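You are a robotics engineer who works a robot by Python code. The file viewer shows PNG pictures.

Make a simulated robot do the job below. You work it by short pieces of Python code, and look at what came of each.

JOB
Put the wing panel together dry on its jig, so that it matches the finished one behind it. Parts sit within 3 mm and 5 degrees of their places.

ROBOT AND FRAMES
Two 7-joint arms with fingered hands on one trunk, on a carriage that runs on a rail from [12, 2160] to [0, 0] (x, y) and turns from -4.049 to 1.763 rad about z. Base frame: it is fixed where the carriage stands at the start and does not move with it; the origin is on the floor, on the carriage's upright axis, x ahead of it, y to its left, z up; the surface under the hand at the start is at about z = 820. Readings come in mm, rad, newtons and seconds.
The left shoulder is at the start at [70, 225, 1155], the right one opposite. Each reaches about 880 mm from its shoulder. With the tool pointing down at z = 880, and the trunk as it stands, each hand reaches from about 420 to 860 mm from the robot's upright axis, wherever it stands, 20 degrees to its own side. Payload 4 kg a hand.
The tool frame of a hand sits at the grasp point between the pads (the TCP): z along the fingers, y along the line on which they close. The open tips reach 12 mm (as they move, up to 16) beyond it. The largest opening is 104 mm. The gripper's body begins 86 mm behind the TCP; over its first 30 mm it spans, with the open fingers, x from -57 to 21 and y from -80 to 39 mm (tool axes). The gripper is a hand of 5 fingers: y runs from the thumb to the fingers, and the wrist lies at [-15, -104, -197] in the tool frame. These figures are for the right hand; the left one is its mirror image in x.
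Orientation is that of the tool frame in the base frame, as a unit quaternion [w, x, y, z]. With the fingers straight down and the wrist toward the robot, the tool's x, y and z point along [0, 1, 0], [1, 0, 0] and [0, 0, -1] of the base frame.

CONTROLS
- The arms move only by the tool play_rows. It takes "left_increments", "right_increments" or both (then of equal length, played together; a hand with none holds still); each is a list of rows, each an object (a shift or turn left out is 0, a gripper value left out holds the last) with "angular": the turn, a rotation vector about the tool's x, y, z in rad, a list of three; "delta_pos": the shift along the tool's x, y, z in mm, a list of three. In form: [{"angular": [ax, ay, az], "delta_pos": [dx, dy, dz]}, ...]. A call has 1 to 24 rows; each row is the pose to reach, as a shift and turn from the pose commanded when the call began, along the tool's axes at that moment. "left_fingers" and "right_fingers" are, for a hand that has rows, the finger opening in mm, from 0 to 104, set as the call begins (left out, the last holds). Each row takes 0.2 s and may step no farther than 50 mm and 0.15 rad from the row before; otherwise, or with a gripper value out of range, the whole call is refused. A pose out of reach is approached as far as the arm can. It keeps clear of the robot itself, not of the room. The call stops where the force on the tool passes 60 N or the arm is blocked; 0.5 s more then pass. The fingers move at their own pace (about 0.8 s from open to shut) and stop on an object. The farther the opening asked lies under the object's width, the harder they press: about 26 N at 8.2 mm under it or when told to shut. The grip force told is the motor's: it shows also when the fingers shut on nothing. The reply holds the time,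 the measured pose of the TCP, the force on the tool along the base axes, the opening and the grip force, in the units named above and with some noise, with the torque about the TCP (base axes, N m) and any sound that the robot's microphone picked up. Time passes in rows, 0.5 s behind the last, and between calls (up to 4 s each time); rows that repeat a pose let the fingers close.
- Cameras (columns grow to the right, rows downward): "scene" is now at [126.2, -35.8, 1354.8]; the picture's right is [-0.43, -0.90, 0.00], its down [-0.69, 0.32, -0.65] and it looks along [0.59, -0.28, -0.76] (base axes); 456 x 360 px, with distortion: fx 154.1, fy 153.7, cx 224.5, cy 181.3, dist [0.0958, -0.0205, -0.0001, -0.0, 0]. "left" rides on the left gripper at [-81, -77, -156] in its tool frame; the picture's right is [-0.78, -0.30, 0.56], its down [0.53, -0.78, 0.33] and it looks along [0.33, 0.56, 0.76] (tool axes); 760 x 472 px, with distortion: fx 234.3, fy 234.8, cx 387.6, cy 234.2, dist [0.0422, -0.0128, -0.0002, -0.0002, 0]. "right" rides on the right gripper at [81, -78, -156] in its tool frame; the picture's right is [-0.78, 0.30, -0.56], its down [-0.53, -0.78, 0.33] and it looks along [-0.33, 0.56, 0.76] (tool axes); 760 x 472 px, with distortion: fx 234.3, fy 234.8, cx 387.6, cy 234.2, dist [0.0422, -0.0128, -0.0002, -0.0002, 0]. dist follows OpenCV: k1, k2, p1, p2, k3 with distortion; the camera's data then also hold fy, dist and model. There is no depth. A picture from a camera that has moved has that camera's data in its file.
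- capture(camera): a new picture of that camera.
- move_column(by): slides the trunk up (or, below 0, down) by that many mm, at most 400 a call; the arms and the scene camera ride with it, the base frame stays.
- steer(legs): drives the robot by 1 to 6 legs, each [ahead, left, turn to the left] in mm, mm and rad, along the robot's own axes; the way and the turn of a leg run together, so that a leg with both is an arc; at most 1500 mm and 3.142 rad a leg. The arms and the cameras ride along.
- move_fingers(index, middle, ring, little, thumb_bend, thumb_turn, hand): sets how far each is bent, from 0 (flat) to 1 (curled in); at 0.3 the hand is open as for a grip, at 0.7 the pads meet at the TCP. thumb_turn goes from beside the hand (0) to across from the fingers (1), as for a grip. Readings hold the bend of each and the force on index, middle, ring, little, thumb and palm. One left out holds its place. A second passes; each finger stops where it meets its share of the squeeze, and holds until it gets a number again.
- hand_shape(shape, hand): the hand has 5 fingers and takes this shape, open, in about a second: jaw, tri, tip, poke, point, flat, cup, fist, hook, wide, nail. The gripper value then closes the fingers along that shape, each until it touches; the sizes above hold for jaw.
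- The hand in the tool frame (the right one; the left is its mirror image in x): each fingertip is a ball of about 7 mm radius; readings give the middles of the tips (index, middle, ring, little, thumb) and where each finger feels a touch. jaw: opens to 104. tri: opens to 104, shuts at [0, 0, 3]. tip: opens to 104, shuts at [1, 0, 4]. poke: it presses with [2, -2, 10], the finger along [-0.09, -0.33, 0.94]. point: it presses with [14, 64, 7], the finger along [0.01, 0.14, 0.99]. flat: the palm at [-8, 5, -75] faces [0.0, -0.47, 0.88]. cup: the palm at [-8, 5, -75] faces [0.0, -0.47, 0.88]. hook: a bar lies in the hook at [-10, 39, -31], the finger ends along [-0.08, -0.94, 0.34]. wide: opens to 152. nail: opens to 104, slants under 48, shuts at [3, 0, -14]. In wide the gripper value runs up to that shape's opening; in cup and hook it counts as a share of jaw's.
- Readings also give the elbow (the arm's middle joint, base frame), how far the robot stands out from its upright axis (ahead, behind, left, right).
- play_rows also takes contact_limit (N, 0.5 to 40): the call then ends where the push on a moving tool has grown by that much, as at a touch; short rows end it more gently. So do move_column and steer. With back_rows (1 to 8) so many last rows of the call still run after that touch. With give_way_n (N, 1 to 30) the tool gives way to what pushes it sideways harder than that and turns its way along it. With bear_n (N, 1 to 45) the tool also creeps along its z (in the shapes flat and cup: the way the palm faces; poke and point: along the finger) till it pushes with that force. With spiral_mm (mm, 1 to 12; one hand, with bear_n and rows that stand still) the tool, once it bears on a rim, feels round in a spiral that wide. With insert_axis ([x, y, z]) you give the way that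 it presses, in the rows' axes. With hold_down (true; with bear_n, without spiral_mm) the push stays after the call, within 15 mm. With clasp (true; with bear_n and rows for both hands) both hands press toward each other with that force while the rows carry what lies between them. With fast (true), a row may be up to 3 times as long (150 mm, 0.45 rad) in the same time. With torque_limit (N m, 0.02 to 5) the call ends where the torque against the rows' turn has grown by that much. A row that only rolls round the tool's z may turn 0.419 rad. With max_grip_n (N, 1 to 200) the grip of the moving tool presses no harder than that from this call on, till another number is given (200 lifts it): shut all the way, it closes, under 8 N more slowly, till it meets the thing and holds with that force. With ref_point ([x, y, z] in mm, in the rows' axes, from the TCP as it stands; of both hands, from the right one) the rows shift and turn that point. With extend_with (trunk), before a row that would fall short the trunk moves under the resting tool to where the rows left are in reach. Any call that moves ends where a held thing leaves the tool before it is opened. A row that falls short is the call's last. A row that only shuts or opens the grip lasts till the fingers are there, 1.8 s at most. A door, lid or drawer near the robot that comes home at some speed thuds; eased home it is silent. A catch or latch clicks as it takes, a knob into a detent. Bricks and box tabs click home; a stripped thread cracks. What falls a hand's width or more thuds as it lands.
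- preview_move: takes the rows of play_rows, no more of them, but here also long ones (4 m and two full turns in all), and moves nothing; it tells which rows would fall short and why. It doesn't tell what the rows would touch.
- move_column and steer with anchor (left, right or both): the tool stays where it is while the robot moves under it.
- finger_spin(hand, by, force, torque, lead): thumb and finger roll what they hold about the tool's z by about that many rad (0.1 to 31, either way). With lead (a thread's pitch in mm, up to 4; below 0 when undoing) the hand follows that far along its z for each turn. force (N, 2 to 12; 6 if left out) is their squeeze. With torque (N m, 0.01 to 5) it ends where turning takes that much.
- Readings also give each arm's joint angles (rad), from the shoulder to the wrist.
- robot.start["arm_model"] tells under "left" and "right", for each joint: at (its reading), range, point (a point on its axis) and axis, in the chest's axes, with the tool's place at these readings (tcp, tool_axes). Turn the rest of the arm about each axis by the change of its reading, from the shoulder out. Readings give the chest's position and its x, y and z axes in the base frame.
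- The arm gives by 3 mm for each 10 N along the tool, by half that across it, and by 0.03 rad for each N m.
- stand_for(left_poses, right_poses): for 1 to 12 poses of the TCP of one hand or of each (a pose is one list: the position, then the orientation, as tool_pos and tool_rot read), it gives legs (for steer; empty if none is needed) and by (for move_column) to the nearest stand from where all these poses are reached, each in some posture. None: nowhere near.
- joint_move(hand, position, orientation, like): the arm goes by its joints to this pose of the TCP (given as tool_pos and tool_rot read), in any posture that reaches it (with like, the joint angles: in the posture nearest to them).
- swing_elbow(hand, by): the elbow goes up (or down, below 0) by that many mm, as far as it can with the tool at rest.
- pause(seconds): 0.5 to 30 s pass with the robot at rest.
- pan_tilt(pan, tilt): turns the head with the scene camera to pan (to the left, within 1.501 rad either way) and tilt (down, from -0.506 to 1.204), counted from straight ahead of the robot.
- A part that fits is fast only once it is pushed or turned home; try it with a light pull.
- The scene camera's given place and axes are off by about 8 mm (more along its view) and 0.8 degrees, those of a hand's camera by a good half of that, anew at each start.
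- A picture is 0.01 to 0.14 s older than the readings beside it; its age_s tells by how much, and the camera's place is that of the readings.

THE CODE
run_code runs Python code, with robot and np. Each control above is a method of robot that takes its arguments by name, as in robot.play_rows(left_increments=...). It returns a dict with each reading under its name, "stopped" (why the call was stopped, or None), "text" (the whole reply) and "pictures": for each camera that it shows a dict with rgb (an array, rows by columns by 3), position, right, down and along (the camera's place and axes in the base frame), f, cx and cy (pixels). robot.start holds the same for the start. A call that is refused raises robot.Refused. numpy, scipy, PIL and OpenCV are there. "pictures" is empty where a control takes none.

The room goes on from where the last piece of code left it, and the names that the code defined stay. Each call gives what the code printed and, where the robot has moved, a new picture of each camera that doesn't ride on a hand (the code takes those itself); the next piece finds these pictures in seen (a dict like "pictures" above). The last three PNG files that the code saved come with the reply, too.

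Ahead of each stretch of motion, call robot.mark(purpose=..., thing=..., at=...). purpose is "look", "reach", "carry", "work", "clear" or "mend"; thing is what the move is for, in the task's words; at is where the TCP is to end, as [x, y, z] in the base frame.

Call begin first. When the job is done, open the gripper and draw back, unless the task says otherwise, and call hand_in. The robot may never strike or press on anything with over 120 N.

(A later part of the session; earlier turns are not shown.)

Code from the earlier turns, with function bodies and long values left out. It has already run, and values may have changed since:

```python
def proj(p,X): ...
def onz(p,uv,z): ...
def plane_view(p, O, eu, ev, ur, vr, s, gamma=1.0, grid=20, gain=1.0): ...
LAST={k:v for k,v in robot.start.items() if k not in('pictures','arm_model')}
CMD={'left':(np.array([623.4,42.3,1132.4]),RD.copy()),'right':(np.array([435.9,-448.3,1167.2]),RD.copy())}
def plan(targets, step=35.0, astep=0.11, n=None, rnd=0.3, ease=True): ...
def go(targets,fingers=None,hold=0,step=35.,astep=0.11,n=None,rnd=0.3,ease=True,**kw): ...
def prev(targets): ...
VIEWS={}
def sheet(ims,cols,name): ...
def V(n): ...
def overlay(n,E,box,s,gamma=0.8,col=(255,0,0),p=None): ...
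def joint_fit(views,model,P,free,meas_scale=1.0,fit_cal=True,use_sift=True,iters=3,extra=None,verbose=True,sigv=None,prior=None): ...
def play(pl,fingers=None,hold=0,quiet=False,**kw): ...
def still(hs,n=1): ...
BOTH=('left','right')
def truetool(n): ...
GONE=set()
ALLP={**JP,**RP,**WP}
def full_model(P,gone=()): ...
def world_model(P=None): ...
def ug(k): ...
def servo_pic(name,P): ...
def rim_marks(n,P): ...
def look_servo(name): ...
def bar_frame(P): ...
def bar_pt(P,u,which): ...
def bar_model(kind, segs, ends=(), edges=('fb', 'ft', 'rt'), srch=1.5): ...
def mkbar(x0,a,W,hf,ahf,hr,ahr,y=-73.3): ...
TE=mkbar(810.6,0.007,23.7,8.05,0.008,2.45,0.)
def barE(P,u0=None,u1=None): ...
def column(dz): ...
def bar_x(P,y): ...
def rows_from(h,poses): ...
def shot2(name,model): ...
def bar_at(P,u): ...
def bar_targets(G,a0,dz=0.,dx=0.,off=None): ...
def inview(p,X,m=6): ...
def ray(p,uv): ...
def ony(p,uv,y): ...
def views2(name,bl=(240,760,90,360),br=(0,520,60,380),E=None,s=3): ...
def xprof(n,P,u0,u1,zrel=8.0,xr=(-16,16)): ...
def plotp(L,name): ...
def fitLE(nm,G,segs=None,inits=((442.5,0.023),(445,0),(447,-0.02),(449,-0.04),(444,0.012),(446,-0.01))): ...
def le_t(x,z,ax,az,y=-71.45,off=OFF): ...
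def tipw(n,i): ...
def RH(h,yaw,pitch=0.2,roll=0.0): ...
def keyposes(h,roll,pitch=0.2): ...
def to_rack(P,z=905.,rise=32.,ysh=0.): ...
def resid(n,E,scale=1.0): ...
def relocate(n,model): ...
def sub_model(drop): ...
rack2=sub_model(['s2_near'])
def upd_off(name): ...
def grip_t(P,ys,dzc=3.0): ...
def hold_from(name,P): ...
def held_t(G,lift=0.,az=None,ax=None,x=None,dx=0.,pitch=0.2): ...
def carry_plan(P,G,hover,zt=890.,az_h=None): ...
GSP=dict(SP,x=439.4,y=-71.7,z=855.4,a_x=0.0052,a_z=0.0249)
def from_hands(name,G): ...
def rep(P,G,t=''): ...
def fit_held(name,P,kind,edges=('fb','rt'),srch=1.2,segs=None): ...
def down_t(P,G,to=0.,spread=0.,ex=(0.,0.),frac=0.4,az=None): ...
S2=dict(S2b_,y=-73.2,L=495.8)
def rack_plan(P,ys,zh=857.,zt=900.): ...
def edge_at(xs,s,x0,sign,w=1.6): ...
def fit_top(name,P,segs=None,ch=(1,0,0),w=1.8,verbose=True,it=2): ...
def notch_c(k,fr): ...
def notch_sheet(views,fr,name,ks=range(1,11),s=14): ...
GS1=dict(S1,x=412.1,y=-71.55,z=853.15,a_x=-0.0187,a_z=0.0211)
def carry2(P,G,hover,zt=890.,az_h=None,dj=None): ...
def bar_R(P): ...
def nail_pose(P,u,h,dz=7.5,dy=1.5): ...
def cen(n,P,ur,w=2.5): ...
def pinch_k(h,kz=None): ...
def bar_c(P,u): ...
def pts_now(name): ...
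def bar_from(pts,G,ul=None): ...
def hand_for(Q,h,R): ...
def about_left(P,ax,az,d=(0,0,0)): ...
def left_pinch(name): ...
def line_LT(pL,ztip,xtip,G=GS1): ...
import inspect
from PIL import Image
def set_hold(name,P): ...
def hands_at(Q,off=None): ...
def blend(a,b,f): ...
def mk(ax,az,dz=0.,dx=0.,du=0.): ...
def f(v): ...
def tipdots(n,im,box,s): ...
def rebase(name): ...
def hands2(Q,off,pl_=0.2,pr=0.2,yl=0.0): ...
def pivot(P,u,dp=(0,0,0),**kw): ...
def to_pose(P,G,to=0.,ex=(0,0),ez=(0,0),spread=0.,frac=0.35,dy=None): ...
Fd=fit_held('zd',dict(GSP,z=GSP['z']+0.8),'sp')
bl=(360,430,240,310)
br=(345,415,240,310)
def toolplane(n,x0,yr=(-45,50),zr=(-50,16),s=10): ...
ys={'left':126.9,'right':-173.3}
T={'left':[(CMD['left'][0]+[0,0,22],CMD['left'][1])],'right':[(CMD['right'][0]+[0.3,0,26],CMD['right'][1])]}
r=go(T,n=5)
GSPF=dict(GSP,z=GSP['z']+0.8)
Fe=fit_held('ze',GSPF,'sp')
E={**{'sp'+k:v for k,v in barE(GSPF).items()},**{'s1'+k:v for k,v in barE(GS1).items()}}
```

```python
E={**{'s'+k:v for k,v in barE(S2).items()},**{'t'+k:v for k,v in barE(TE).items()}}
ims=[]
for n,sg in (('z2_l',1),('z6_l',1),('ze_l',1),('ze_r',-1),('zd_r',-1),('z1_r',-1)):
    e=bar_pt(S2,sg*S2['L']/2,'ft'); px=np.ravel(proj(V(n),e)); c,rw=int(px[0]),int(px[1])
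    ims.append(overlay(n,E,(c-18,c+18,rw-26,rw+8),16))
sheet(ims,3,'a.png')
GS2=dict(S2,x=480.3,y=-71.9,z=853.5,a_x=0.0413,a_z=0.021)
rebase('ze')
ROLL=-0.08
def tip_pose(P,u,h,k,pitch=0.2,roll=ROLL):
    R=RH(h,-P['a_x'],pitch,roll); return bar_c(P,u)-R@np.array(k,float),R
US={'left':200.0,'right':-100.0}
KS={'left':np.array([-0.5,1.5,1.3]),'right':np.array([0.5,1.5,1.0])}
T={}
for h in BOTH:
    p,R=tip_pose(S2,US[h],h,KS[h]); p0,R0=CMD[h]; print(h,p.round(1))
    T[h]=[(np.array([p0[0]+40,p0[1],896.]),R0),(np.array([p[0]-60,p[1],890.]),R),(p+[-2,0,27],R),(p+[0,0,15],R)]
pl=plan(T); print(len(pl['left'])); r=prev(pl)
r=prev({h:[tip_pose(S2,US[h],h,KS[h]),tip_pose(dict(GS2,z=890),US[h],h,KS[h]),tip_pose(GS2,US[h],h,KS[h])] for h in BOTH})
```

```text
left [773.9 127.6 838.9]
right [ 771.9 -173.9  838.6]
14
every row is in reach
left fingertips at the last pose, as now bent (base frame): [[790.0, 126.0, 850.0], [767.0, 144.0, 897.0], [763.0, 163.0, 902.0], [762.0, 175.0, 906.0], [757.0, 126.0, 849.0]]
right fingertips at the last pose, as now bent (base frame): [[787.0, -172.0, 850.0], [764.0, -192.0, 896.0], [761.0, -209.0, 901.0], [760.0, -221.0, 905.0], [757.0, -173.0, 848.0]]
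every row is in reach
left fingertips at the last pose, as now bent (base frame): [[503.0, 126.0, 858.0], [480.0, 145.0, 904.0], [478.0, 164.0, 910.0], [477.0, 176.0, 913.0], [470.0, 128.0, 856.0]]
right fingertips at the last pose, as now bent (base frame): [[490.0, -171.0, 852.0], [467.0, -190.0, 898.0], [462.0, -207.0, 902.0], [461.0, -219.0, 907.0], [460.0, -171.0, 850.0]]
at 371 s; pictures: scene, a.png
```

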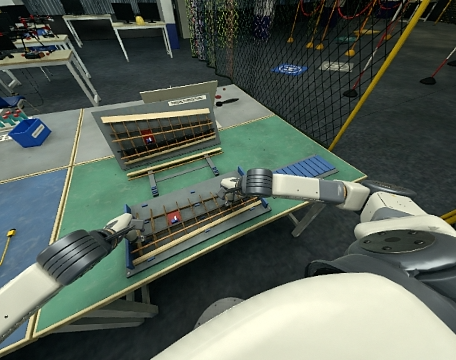

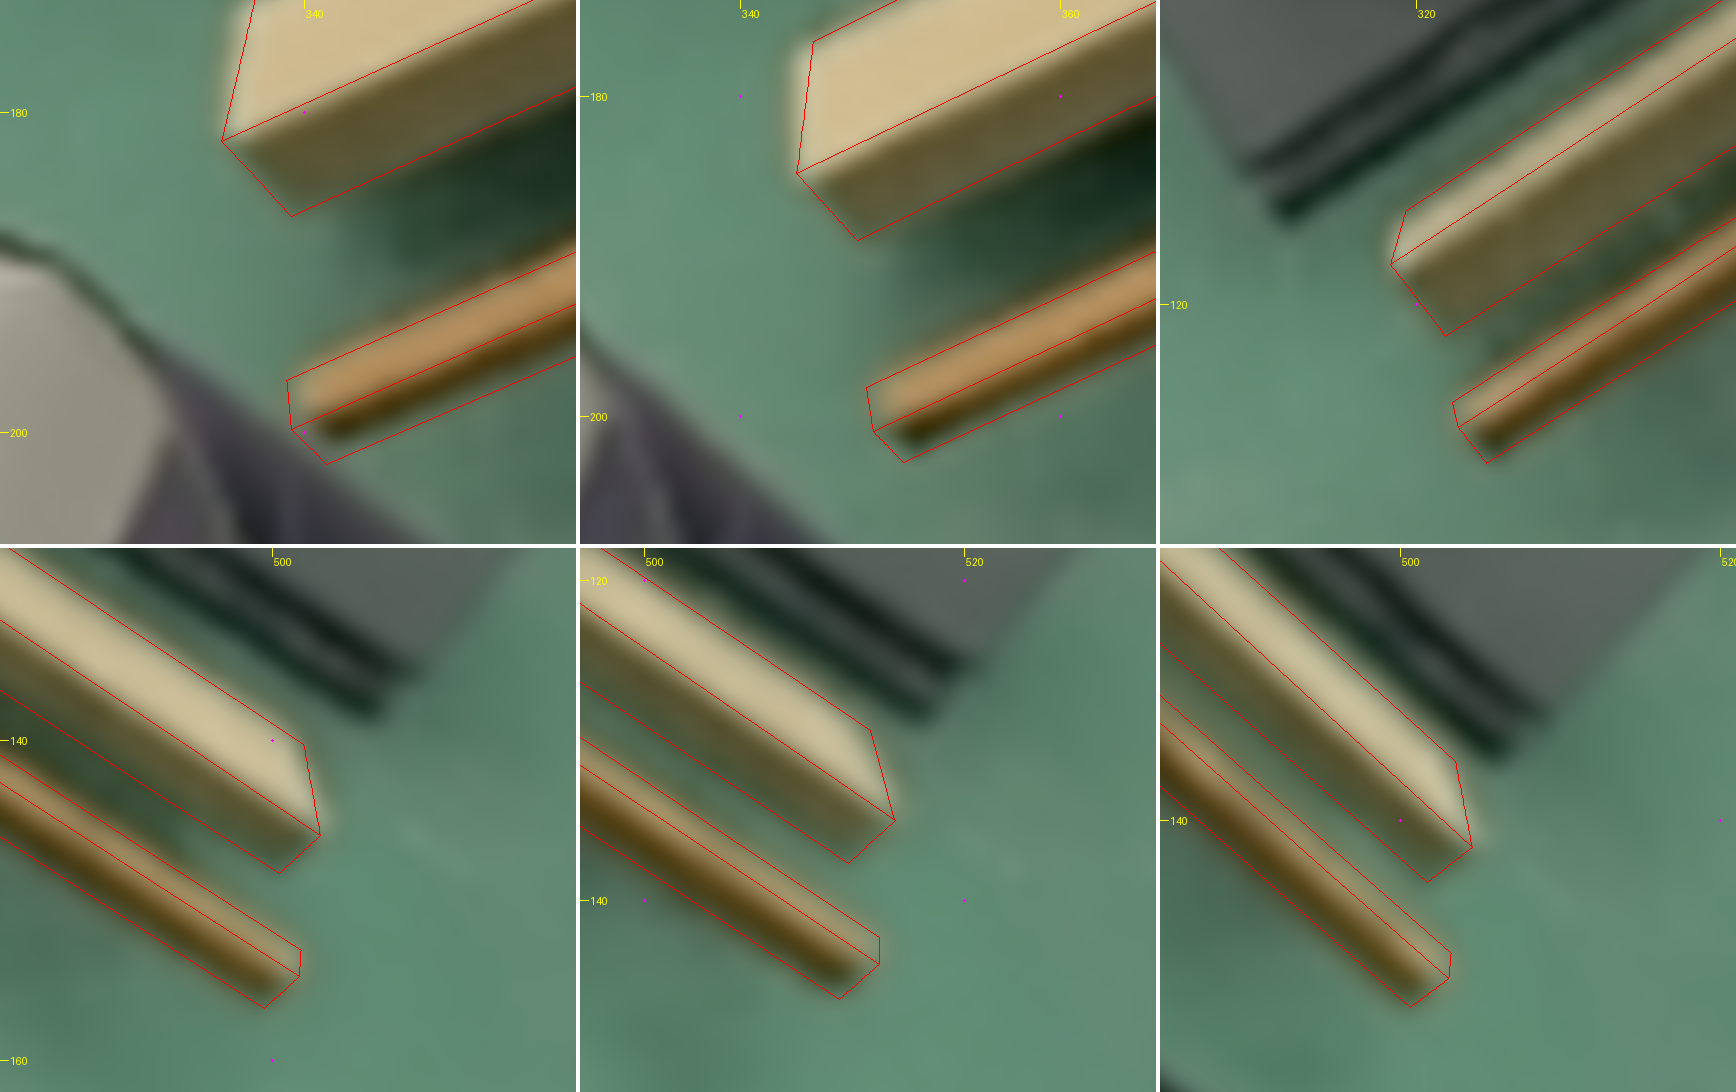

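```python
robot.mark(purpose='reach',thing='rear stringer',at=[771.9,-173.9,838.6])
r=play(pl,fingers={'left':12,'right':12})
for h in BOTH: print(h,r[h+'_fingertips'][0],r[h+'_fingertips'][4])
shot2('y0',rack2)
for h in BOTH: print(h,(truetool('y0_'+h[0])[0]-tip_pose(S2,US[h],h,KS[h])[0]).round(2), (np.array(LAST[h+'_tool_pos'])-tip_pose(S2,US[h],h,KS[h])[0]).round(2))
views2('y0',E=E)
bl=(355,430,225,310); br=(345,420,225,310)
sheet([tipdots('y0_l',overlay('y0_l',E,bl,11,gamma=0.6),bl,11),tipdots('y0_r',overlay('y0_r',E,br,11,gamma=0.6),br,11)],2,'c.png')
```

```text
t 374.7 stopped: None
  left [774.4, 128.0, 852.8] cmd [773.9 127.6 853.9] rot [-0.001  0.002 -0.003] F [0.0, 0.1, -0.5] T [0.01, 0.0, -0.01] gap 13.2 grip 0.0 ff [0.0, 0.1, 0.0, 0.0, 0.0, 0.0]
  right [771.8, -173.7, 853.1] cmd [ 771.9 -173.9  853.6] rot [0.002 0.007 0.002] F [0.3, -0.7, -0.3] T [0.0, -0.03, 0.02] gap 10.5 grip 0.0 ff [0.1, 0.1, 0.0, 0.0, 0.1, 0.0]
left [-0.9, 13.2, 4.3] [-0.3, -13.2, 3.1]
right [1.1, 12.9, 4.2] [0.3, -14.0, 3.2]
y0 left cam in tool [ -80.4  -78.1 -155.6] cam-cmd [ -79.4  -77.4 -154.9] [0.673  0.6659 2.5077]
y0 right cam in tool [  82.   -76.8 -155.1] cam-cmd [  81.8  -75.9 -155.3] [ 0.6688 -0.6651 -2.5081]
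y0_l dv [ 0.8 -1.3 -5.3] [ 0.6  0.1 -0. ] tool [771.3  126.65 856.7 ] -cmd [-2.58 -0.9   2.81] [ 0.002   0.0032 -0.0002] edges 9 med 0.13
y0_r dv [-1.4  0.1 -4.1] [ 2.2 -6.9  0.7] tool [ 770.44 -172.37  855.67] -cmd [-1.43  1.5   2.08] [-0.0054  0.0028 -0.0016] edges 10 med 0.2
left [-2.58 -0.9  17.81] [ 0.52  0.45 13.92]
right [-1.43  1.5  17.08] [-0.07  0.18 14.51]
at 375 s; pictures: scene, a.png, b.png, c.png
```

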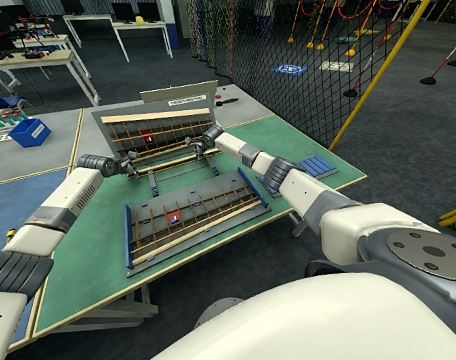

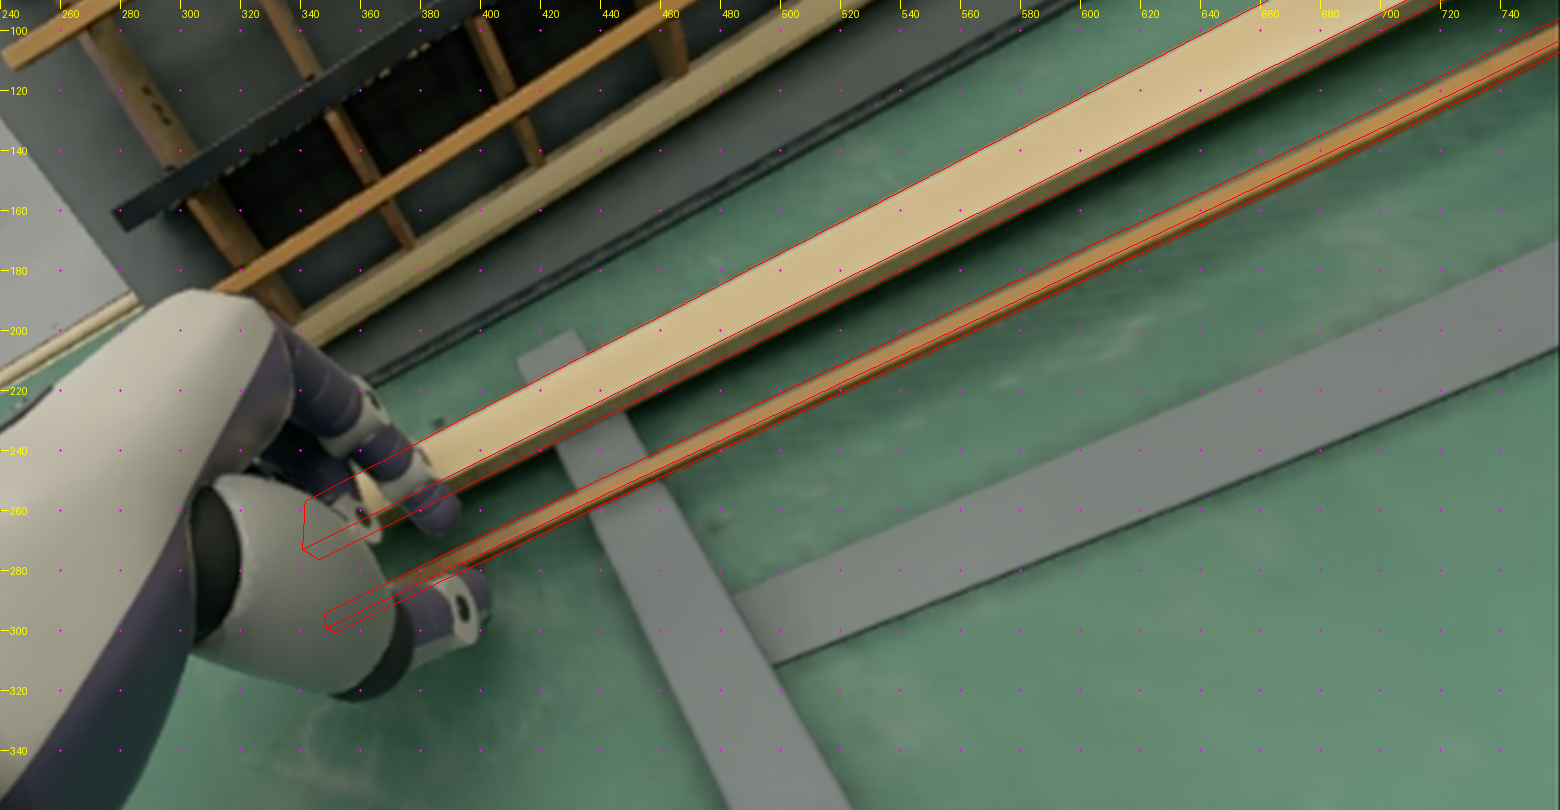

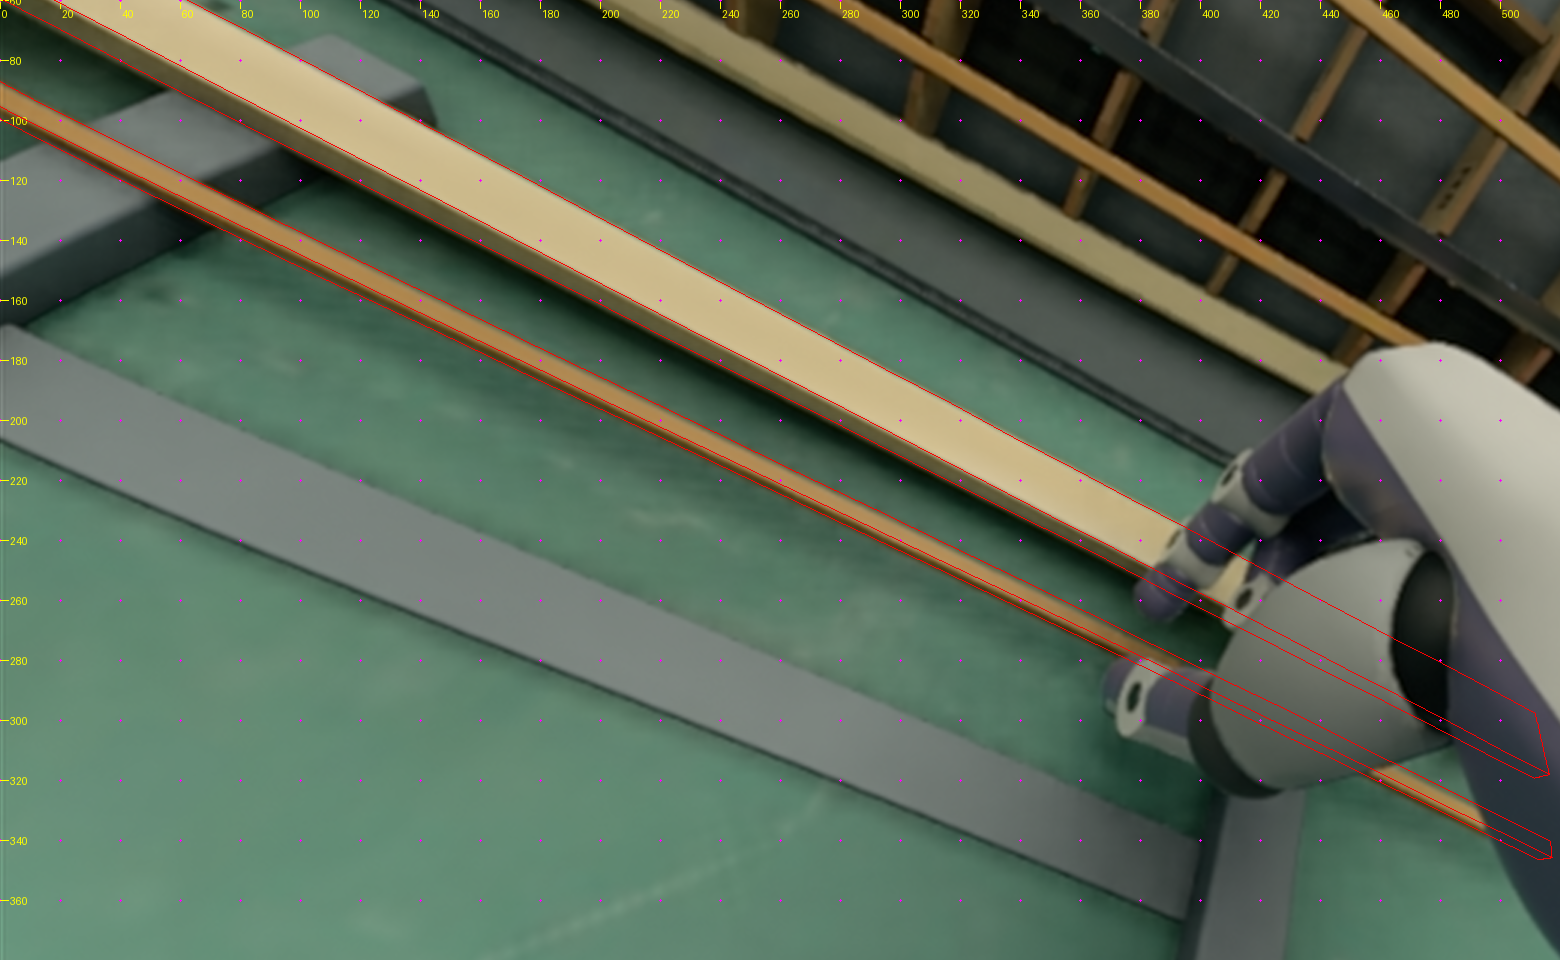

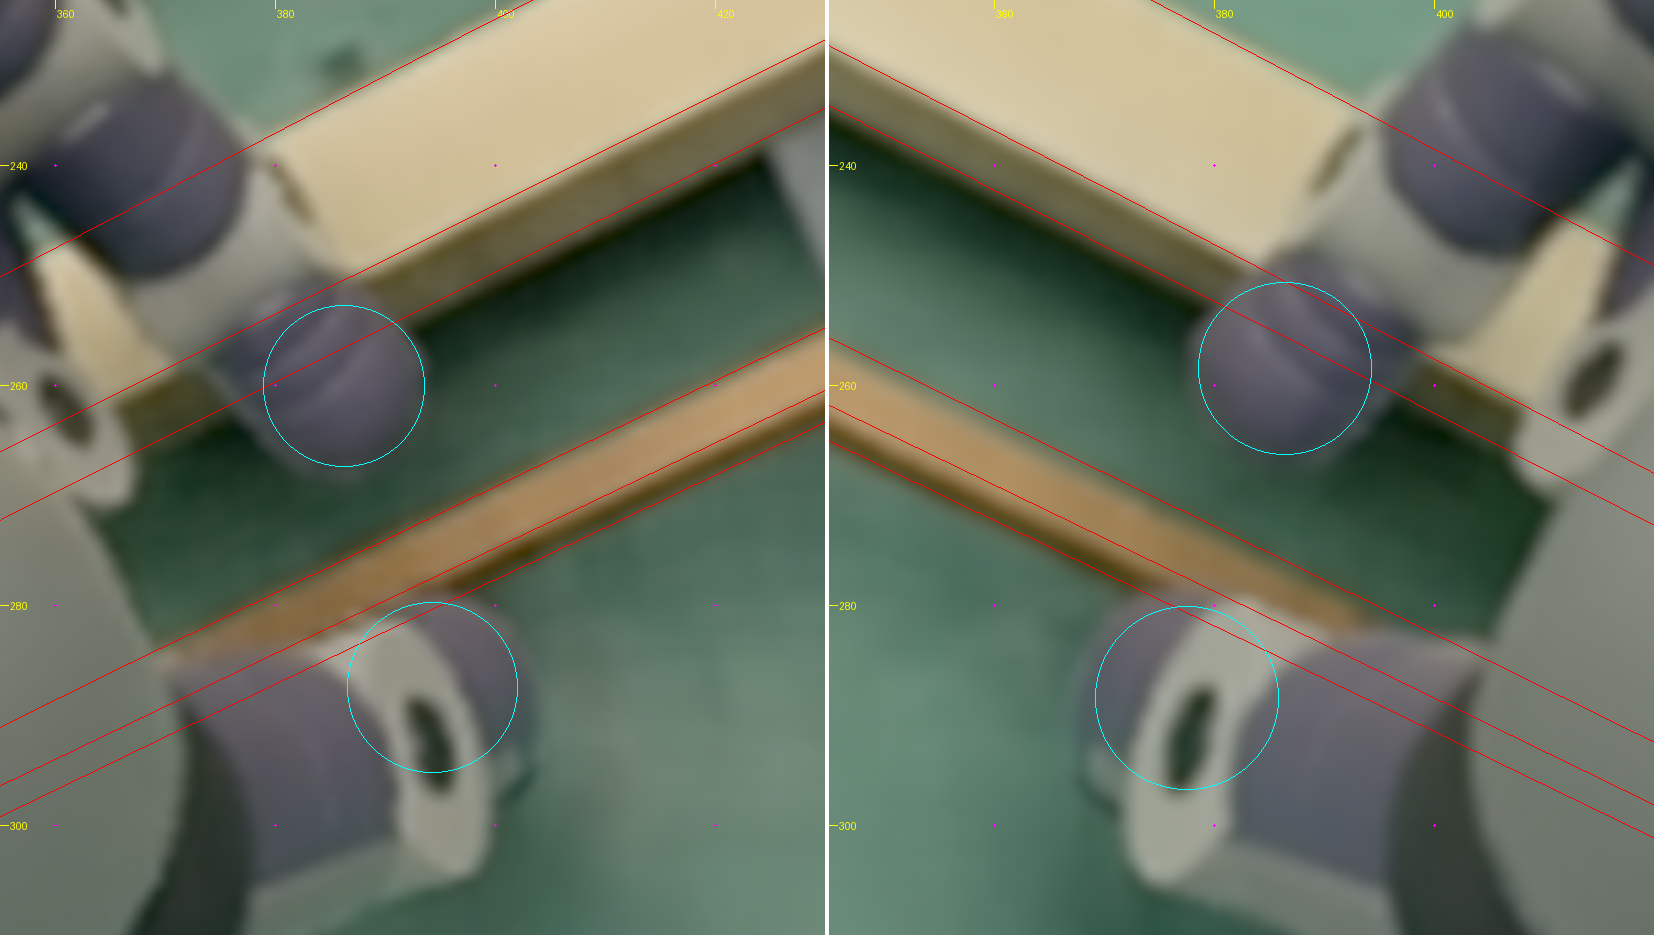

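```python
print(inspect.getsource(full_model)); print(ALLP)
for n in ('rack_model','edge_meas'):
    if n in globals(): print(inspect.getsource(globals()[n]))
for n in VIEWS:
    if n[0] in 'pqezy' and 'dv' in VIEWS[n] and not n.startswith('z3'):
        t=truetool(n)[0]
        if t[0]>600: print(n,t.round(1),'true-meas',(t-VIEWS[n]['tool'][0]).round(1),'dv',VIEWS[n]['dv'][:3].round(1))
```

```text
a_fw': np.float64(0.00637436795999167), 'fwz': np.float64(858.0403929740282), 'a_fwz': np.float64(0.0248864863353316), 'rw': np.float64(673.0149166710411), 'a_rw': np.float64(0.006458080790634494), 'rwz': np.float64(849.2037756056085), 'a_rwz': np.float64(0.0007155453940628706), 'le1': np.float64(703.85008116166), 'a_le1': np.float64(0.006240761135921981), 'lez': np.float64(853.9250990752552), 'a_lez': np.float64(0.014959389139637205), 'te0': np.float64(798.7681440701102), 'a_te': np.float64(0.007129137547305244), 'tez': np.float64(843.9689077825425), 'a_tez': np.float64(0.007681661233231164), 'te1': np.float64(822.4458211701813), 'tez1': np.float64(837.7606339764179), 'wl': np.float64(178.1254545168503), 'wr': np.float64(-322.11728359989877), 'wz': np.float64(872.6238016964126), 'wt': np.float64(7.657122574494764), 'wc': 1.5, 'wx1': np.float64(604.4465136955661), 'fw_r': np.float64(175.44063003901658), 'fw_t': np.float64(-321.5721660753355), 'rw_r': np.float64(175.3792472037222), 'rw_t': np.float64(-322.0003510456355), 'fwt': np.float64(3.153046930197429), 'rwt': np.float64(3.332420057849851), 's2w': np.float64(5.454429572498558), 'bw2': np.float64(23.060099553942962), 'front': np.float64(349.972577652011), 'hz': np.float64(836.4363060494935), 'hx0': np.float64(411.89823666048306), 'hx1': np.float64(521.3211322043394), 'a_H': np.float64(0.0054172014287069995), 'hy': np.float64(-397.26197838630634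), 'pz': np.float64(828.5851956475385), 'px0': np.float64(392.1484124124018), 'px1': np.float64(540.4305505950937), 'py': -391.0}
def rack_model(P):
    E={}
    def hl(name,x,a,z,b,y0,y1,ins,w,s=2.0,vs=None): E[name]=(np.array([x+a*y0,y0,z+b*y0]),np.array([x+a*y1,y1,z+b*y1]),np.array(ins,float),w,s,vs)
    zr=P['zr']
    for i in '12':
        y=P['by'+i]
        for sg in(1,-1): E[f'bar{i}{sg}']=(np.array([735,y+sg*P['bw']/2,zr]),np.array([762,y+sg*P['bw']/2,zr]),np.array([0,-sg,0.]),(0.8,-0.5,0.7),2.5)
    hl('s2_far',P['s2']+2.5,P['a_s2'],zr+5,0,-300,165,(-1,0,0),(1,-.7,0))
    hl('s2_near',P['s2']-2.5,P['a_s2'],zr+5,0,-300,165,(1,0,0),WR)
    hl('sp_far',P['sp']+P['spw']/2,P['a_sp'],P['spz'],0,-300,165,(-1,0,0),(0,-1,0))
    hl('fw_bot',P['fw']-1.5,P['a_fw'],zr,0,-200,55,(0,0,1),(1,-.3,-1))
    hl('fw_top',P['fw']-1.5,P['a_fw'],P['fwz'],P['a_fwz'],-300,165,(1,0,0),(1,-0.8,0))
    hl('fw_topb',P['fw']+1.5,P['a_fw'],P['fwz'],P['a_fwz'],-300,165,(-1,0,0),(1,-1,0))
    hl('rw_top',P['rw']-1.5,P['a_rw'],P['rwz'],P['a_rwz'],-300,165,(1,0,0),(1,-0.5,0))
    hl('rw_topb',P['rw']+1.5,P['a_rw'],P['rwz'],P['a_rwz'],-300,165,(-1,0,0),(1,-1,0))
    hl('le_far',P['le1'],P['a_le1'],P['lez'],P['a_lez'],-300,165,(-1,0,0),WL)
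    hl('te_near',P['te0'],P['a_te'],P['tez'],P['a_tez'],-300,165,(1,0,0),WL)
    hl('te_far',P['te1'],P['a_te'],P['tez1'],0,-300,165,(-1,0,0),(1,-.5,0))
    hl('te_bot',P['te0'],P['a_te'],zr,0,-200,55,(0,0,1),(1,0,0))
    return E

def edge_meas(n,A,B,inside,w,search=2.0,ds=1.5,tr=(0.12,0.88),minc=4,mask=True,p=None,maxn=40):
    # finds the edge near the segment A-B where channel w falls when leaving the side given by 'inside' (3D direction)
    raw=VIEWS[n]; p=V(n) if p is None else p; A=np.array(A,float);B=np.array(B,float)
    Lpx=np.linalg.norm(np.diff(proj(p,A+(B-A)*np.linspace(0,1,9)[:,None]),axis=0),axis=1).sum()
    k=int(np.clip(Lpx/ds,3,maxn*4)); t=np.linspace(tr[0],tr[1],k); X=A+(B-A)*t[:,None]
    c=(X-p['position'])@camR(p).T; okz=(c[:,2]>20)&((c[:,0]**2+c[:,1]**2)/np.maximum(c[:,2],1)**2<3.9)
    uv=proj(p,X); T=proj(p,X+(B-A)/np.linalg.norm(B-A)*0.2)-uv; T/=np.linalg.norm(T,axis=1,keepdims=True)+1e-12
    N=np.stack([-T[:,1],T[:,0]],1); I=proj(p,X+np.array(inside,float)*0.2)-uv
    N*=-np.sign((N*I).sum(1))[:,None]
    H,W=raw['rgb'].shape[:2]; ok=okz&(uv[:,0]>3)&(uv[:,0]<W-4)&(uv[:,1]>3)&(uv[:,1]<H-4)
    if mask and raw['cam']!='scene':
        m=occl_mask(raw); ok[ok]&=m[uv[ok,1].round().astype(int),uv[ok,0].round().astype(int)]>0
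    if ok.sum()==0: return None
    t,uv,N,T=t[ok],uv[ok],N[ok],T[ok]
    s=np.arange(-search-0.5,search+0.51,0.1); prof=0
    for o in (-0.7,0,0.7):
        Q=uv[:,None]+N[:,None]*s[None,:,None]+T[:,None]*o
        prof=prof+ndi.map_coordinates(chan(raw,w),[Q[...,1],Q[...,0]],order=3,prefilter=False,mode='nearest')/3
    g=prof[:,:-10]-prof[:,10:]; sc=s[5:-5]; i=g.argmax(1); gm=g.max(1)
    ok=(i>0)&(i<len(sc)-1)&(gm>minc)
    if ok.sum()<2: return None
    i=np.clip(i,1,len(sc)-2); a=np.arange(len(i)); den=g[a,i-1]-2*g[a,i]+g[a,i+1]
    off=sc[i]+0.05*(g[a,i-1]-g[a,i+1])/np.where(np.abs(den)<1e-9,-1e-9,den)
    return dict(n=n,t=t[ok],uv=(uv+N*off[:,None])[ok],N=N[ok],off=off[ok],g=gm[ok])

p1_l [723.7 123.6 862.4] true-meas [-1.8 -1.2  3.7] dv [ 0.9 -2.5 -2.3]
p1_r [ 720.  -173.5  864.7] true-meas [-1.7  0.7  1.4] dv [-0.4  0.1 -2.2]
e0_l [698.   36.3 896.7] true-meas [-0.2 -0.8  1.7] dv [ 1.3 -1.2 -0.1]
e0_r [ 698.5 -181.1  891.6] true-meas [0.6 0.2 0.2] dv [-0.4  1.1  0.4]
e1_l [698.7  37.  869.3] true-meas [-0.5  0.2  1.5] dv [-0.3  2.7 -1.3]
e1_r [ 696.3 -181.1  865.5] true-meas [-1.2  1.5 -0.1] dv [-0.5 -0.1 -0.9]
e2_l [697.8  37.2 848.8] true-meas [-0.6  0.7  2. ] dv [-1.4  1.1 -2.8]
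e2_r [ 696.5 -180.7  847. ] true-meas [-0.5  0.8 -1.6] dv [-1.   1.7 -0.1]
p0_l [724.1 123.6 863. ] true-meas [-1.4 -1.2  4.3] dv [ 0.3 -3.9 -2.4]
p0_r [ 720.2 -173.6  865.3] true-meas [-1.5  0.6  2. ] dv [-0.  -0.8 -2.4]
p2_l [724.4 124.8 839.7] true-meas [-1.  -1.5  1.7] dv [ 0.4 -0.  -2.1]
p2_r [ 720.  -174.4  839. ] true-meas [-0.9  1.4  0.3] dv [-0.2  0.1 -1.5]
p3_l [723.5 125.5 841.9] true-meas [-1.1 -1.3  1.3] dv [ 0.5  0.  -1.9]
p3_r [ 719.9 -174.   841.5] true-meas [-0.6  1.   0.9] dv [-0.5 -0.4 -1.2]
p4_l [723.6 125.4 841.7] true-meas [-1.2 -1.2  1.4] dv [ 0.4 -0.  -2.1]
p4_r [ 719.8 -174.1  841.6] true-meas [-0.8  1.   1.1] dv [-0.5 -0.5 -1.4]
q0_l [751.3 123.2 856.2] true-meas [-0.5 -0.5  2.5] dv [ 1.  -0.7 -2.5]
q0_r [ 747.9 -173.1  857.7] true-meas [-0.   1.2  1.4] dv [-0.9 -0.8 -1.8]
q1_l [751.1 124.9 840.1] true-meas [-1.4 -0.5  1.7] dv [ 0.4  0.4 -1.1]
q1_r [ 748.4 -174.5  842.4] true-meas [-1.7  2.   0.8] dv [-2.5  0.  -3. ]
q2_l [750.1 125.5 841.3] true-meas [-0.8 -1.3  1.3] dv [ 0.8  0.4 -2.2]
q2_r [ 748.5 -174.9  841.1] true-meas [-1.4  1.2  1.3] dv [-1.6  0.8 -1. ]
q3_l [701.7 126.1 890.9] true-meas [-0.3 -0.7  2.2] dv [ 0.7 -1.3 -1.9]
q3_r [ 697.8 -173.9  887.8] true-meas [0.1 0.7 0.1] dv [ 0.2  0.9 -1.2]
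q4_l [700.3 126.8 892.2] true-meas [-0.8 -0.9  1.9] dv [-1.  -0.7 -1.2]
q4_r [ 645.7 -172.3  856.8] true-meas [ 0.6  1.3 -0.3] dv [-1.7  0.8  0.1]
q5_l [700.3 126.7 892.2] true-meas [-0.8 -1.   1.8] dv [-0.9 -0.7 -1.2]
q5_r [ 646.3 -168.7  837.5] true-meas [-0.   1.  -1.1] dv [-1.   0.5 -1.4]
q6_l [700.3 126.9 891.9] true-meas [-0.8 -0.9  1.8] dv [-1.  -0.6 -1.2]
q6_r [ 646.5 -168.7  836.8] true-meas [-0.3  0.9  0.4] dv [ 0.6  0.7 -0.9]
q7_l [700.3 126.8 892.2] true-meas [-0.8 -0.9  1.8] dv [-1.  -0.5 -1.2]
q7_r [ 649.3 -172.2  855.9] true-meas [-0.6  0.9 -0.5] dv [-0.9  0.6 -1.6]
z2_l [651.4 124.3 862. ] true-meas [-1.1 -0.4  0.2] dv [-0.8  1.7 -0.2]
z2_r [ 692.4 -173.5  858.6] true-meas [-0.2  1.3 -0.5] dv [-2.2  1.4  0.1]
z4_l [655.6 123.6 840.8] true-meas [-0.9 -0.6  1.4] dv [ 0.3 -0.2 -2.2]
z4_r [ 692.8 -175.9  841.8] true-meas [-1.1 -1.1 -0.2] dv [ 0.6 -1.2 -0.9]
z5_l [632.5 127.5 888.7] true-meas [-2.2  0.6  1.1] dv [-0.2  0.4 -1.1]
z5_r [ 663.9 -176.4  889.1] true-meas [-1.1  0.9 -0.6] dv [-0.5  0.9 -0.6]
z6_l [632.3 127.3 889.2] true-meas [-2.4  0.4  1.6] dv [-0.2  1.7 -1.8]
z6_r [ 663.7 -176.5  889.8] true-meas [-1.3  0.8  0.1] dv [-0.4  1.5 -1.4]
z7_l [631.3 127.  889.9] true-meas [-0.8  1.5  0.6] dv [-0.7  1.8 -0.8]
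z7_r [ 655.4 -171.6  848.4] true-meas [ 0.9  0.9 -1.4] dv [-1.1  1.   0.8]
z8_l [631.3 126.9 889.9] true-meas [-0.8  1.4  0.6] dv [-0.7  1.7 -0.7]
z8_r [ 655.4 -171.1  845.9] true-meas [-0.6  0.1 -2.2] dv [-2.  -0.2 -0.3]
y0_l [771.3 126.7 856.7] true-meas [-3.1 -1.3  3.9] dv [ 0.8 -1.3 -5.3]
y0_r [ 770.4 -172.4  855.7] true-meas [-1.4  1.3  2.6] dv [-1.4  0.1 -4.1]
at 375 s; pictures: none, as the robot has not moved
```

```python
RK=dict(cm0=720.,cm1=738.,cmz=826.,a_cm=0.0065,fb=850.,fbz=823.,a_fb=0.005,s2=float(ALLP['s2']),a_s2=float(ALLP['a_s2']),te0=float(ALLP['te0']),te1=float(ALLP['te1']),tez=float(ALLP['tez']),a_te=float(ALLP['a_te']),by1=float(ALLP['by1']),by2=float(ALLP['by2']))
def rack3(P=None,gone=None):
    P=RK if not P else P
    A=dict(ALLP); A.update({k:P[k] for k in P if k in ALLP})
    E={k:v for k,v in full_model(A,GONE if gone is None else gone).items() if not k.startswith(('st_','s2_near'))}
    def hl(name,x,a,z,y0,y1,ins,w,s=1.5): E[name]=(np.array([x+a*y0,y0,z]),np.array([x+a*y1,y1,z]),np.array(ins,float),w,s,None)
    for j,(y0,y1) in enumerate([(-215,-110),(-130,-20),(-40,65)]):
        hl(f'cm_far{j}',P['cm1'],P['a_cm'],P['cmz'],y0,y1,(-1,0,0),(0.8,-0.5,0.7))
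        hl(f'cm_near{j}',P['cm0'],P['a_cm'],P['cmz'],y0,y1,(1,0,0),(0.33,0.33,0.33))
    for j,(y0,y1) in enumerate([(-330,-150),(-170,10),(-10,190)]):
        hl(f'fb{j}',P['fb'],P['a_fb'],P['fbz'],y0,y1,(1,0,0),(0,-1,0))
    return E
E3={k:v for k,v in rack3().items() if k.startswith(('cm','fb','bar','s2','te'))}
sheet([overlay('z6_l',E3,(300,700,60,290),4),overlay('y0_l',E3,(360,760,60,330),4)],1,'a.png')
for n,uv in (('z6_l',[(440,203.5),(436,190),(420,91)]),('y0_l',[(500,310),(490,287),(500,152)])):
    print(n,[onz(V(n),u,z).round(1) for u,z in zip(uv,(826,826,822.5))])
```

```text
z6_l [array([719.3,  64.1, 826. ]), array([740.2,  62.1, 826. ]), array([942.9,  23. , 822.5])]
y0_l [array([718.3,  60.7, 826. ]), array([736.4,  58.2, 826. ]), array([861.5, -22.6, 822.5])]
at 375 s; pictures: none, as the robot has not moved
```

View a.png

```text
The path a.png is not an absolute path, it should start with `/`. Maybe you meant /a.png?
```

```python
S=Image.open('a.png'); S.save('b.png'); print(S.size)
```

```text
(1600, 2164)
at 375 s; pictures: none, as the robot has not moved
```

```python
overlay('z6_l',E3,(300,700,60,290),4).save('a.png'); overlay('y0_l',E3,(360,760,60,330),4).save('b.png')
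```

```text
at 375 s; pictures: a.png, b.png
```

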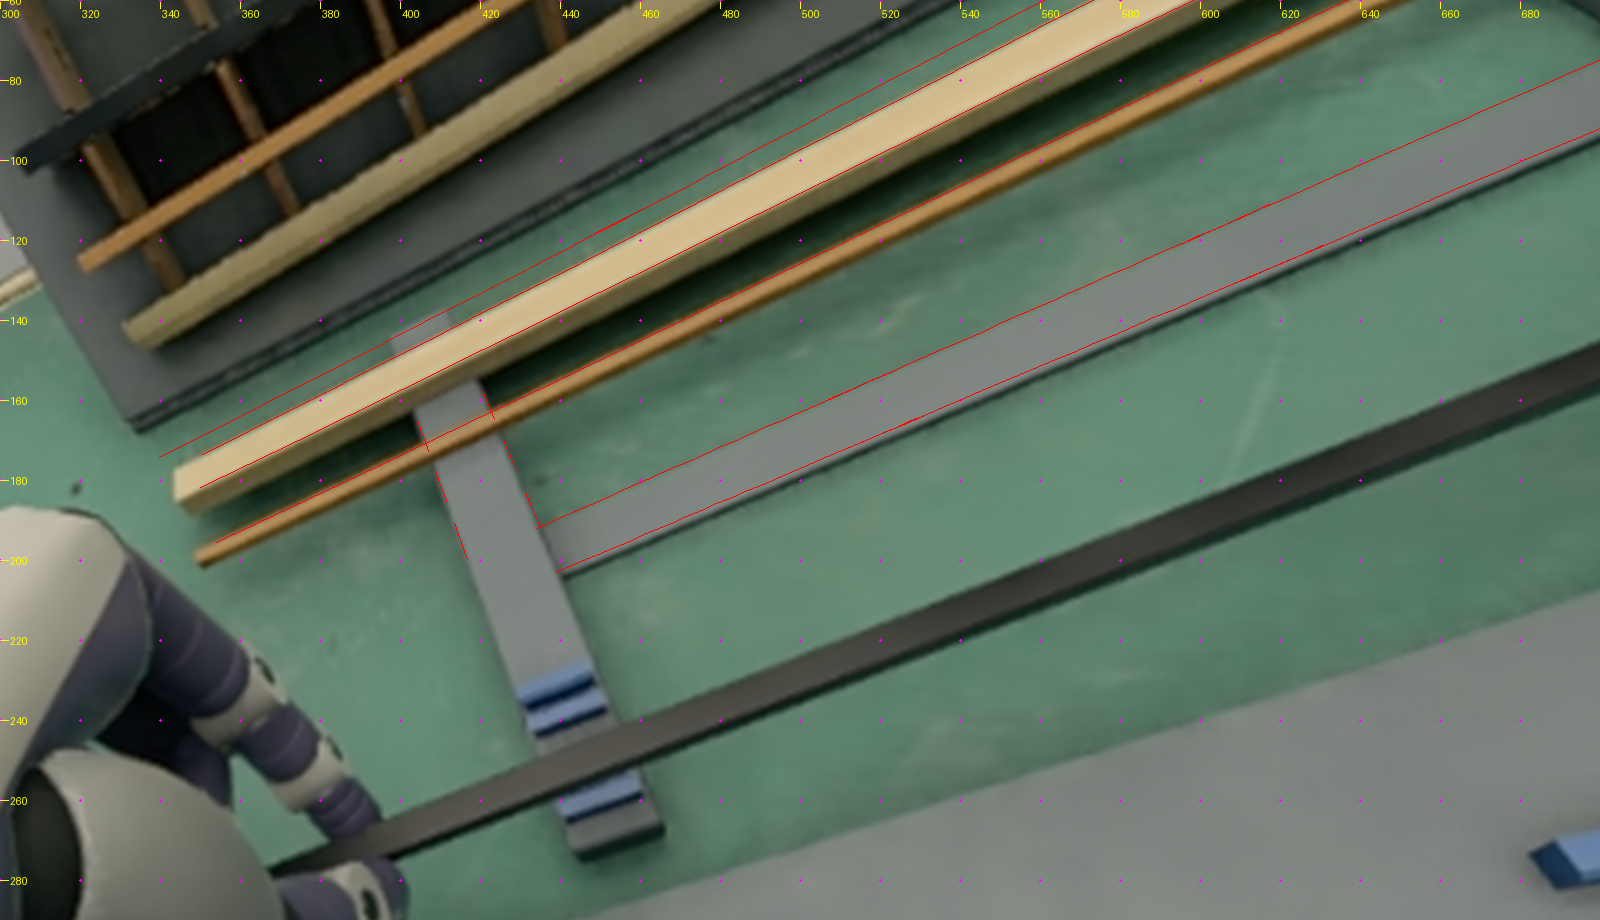

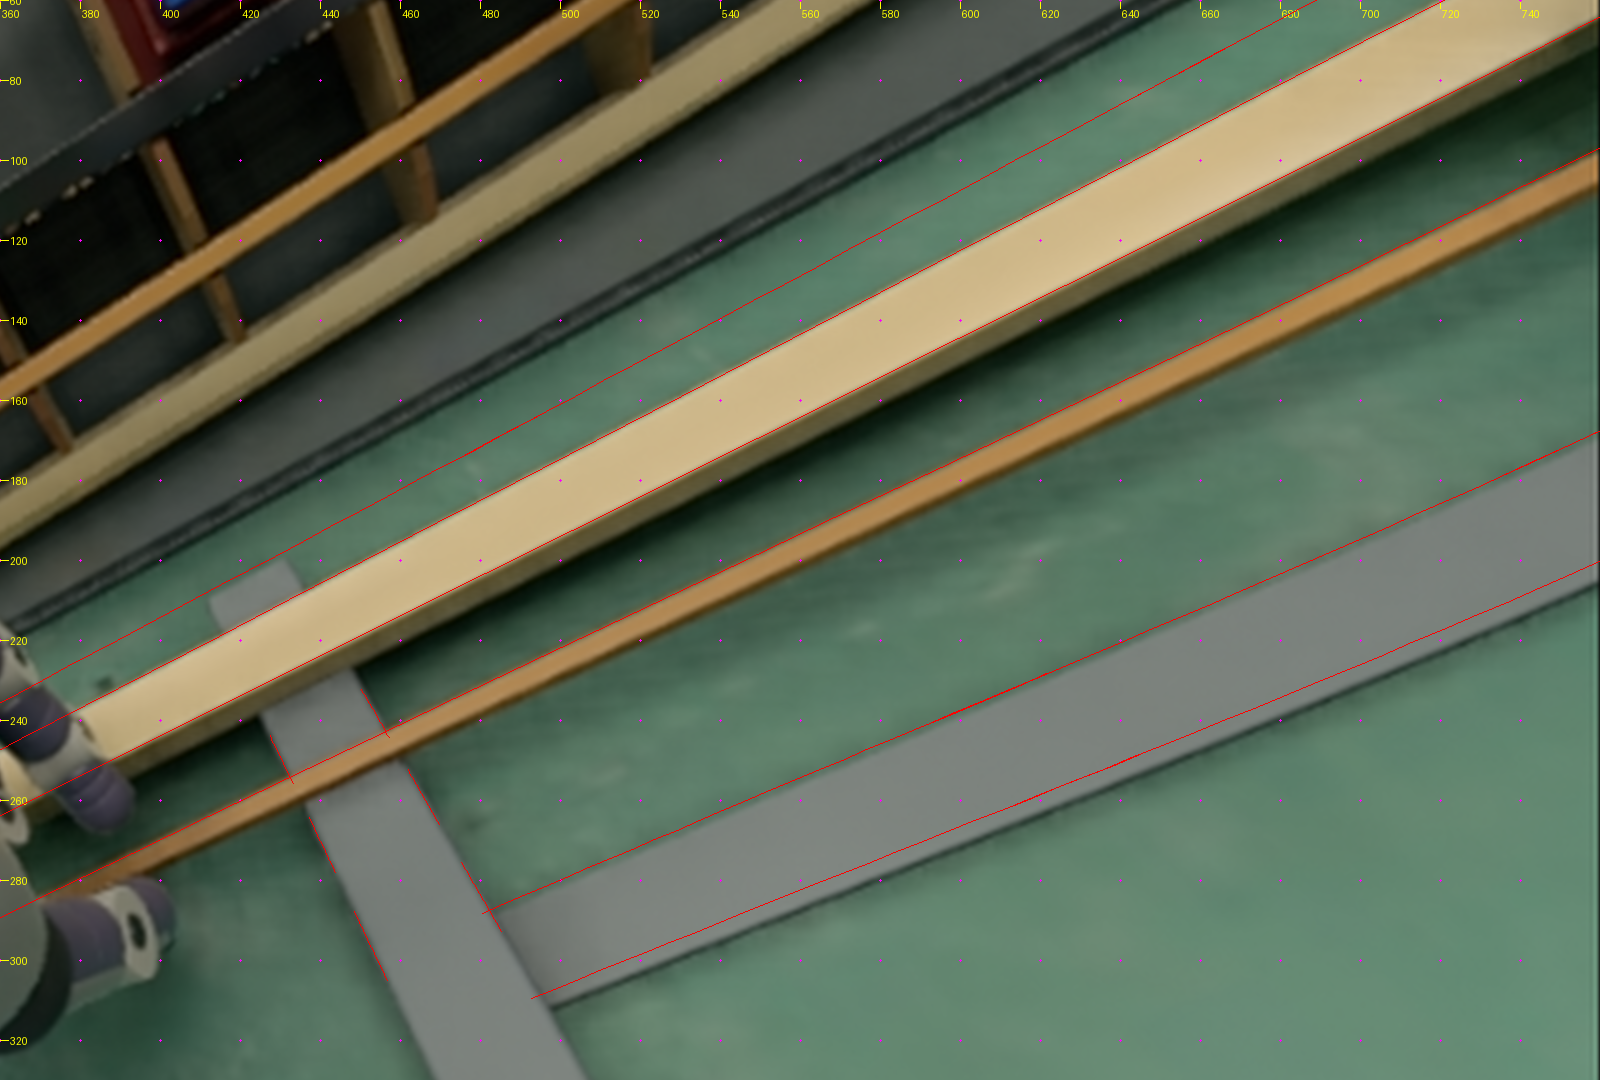

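```python
print(onz(V('z6_l'),(420,122),822.5),onz(V('z6_l'),(334,168),822.5),onz(V('y0_l'),(500,145),822.5))
RK.update(cm0=718.8,cm1=737.8,fb=float(onz(V('z6_l'),(420,121.5),822.5)[0]),fbz=822.5)
vs=[a+'_'+s for a in ('q0','q1','q2','z2','z4','z6','z7','y0') for s in 'lr']
for n in vs: VIEWS[n]['dv_old']=VIEWS[n]['dv'].copy()
for n in ('y0_l','y0_r'): VIEWS[n]['dv']=VIEWS[n]['dv']*0.6
M=joint_fit(vs,rack3,RK,['cm0','cm1','cmz','a_cm','fb','fbz','a_fb'],meas_scale=2.5,fit_cal=False,use_sift=False,iters=3,verbose=False,sigv=np.array([1,1,1,.002,.002,.002]))
print({k:round(float(v),4) for k,v in RK.items()})
M=joint_fit(vs,rack3,RK,list(RK),meas_scale=1.2,fit_cal=False,use_sift=False,iters=2,verbose=True,sigv=np.array([1,1,1,.002,.002,.002]))
for n in vs: t=truetool(n)[0]; print(n,t.round(1),'true-meas',(t-VIEWS[n]['tool'][0]).round(1))
for n in ('y0_l','y0_r'): print(n,{m['k']:round(float(np.median(m['off'])),2) for m in M[n]})
```

```text
[873.76988371  43.88615774 822.5       ] [872.31036337 198.93771427 822.5       ] [870.41547144 -27.76316697 822.5       ]
{'cm0': 719.0926, 'cm1': 738.4837, 'cmz': 824.6974, 'a_cm': 0.0067, 'fb': 889.3551, 'fbz': 807.6044, 'a_fb': 0.0075, 's2': 773.7122, 'a_s2': 0.0069, 'te0': 798.7681, 'te1': 822.4458, 'tez': 843.9689, 'a_te': 0.0071, 'by1': 75.661, 'by2': -222.5988}
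q0_l dv [-0.48 -1.49 -2.39] [ 4.5 -0.9 -1.4] n 1318 med px 0.11
q0_r dv [-0.18 -2.61 -1.59] [11.3  2.2  1.1] n 1347 med px 0.14
q1_l dv [-1.72 -2.05 -0.56] [11.  -4.1 -1.9] n 1262 med px 0.09
q1_r dv [ 0.44 -2.63 -1.54] [12.9  7.3  1.8] n 1375 med px 0.13
q2_l dv [-1.35 -2.12 -1.6 ] [11.5 -4.5 -2.7] n 1267 med px 0.09
q2_r dv [-5.68 -2.13 -3.54] [  6.7 -20.2   5.4] n 1267 med px 0.16
z2_l dv [-0.46  1.42 -0.35] [-5.   1.8 -0.1] n 1509 med px 0.09
z2_r dv [-0.88  0.38 -1.96] [-1.8 -1.9  0.4] n 1215 med px 0.23
z4_l dv [ 0.32 -0.11 -1.96] [-0.3  1.5  0.5] n 1378 med px 0.15
z4_r dv [ 1.27 -1.25 -1.1 ] [3.3 3.2 1. ] n 1265 med px 0.13
z6_l dv [ 0.94  2.06 -2.42] [-7.   5.9  1.4] n 1684 med px 0.17
z6_r dv [-1.01  2.38 -1.96] [-8.2 -3.5 -1.7] n 1234 med px 0.15
z7_l dv [ 0.19  1.98 -1.25] [-3.6  3.9  1.3] n 1682 med px 0.16
z7_r dv [-0.36  0.96  0.94] [-3.   4.7 -0.3] n 1296 med px 0.23
y0_l dv [ 0.34 -1.72 -2.01] [ 2.2 -0.5  0.2] n 1219 med px 0.09
y0_r dv [-0.2  -2.35 -2.1 ] [9.6 3.  2. ] n 1380 med px 0.1
{'cm0': (719.73, 0.08), 'cm1': (739.2, 0.1), 'cmz': (824.22, 0.11), 'a_cm': (0.0061, 0.0003), 'fb': (887.78, 0.53), 'fbz': (809.22, 0.41), 'a_fb': (0.0071, 0.0006), 's2': (774.65, 0.1), 'a_s2': (0.0087, 0.0005), 'te0': (799.69, 0.2), 'te1': (822.76, 0.13), 'tez': (843.43, 0.18), 'a_te': (0.0052, 0.0005), 'by1': (76.49, 0.06), 'by2': (-221.48, 0.19)}
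q0_l [751.6 124.  856.7] true-meas [-0.2  0.3  3. ]
q0_r [ 748.4 -172.8  858. ] true-meas [0.5 1.5 1.7]
q1_l [751.8 125.7 840.6] true-meas [-0.7  0.3  2.2]
q1_r [ 749.6 -174.8  841.9] true-meas [-0.5  1.7  0.3]
q2_l [750.8 126.3 841.8] true-meas [-0.1 -0.5  1.8]
q2_r [ 748.3 -172.5  843.8] true-meas [-1.6  3.6  4. ]
z2_l [651.4 124.4 862.3] true-meas [-1.1 -0.3  0.5]
z2_r [ 691.8 -174.3  861. ] true-meas [-0.8  0.5  1.9]
z4_l [655.6 124.  840.6] true-meas [-0.9 -0.2  1.2]
z4_r [ 692.9 -176.1  842.1] true-meas [-1.  -1.3  0.1]
z6_l [631.9 127.2 889.6] true-meas [-2.8  0.3  2. ]
z6_r [ 663.4 -176.4  890.1] true-meas [-1.6  0.9  0.4]
z7_l [631.  126.9 890.2] true-meas [-1.1  1.4  0.9]
z7_r [ 655.5 -171.7  848.3] true-meas [ 1.   0.8 -1.5]
y0_l [773.5 127.5 854.4] true-meas [-0.9 -0.5  1.6]
y0_r [ 772.1 -171.7  854.6] true-meas [0.3 2.  1.5]
y0_l {'bar110': -0.41, 'bar111': -0.22, 'bar112': -0.19, 'bar1-10': -0.44, 'bar1-11': -0.26, 'bar1-12': -0.07, 's2_far': 0.11, 'te_near': -0.03, 'te_far': 0.13, 'cm_far1': -0.09, 'cm_near1': -0.07, 'cm_far2': -0.18, 'cm_near2': -0.02, 'fb0': 0.08, 'fb1': -0.03, 'fb2': 0.02}
y0_r {'bar111': 0.59, 'bar112': 0.31, 'bar1-11': 0.22, 'bar1-12': 0.55, 'bar210': -0.18, 'bar2-10': -0.43, 'bar2-11': 0.06, 's2_far': 0.22, 'te_near': -0.0, 'te_far': 0.04, 'cm_far0': -0.2, 'cm_near0': -0.07, 'cm_far1': -0.18, 'cm_near1': -0.05, 'cm_far2': -0.06, 'cm_near2': -0.03, 'fb0': -0.22, 'fb1': -0.19, 'fb2': 0.3}
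at 375 s; pictures: none, as the robot has not moved
```

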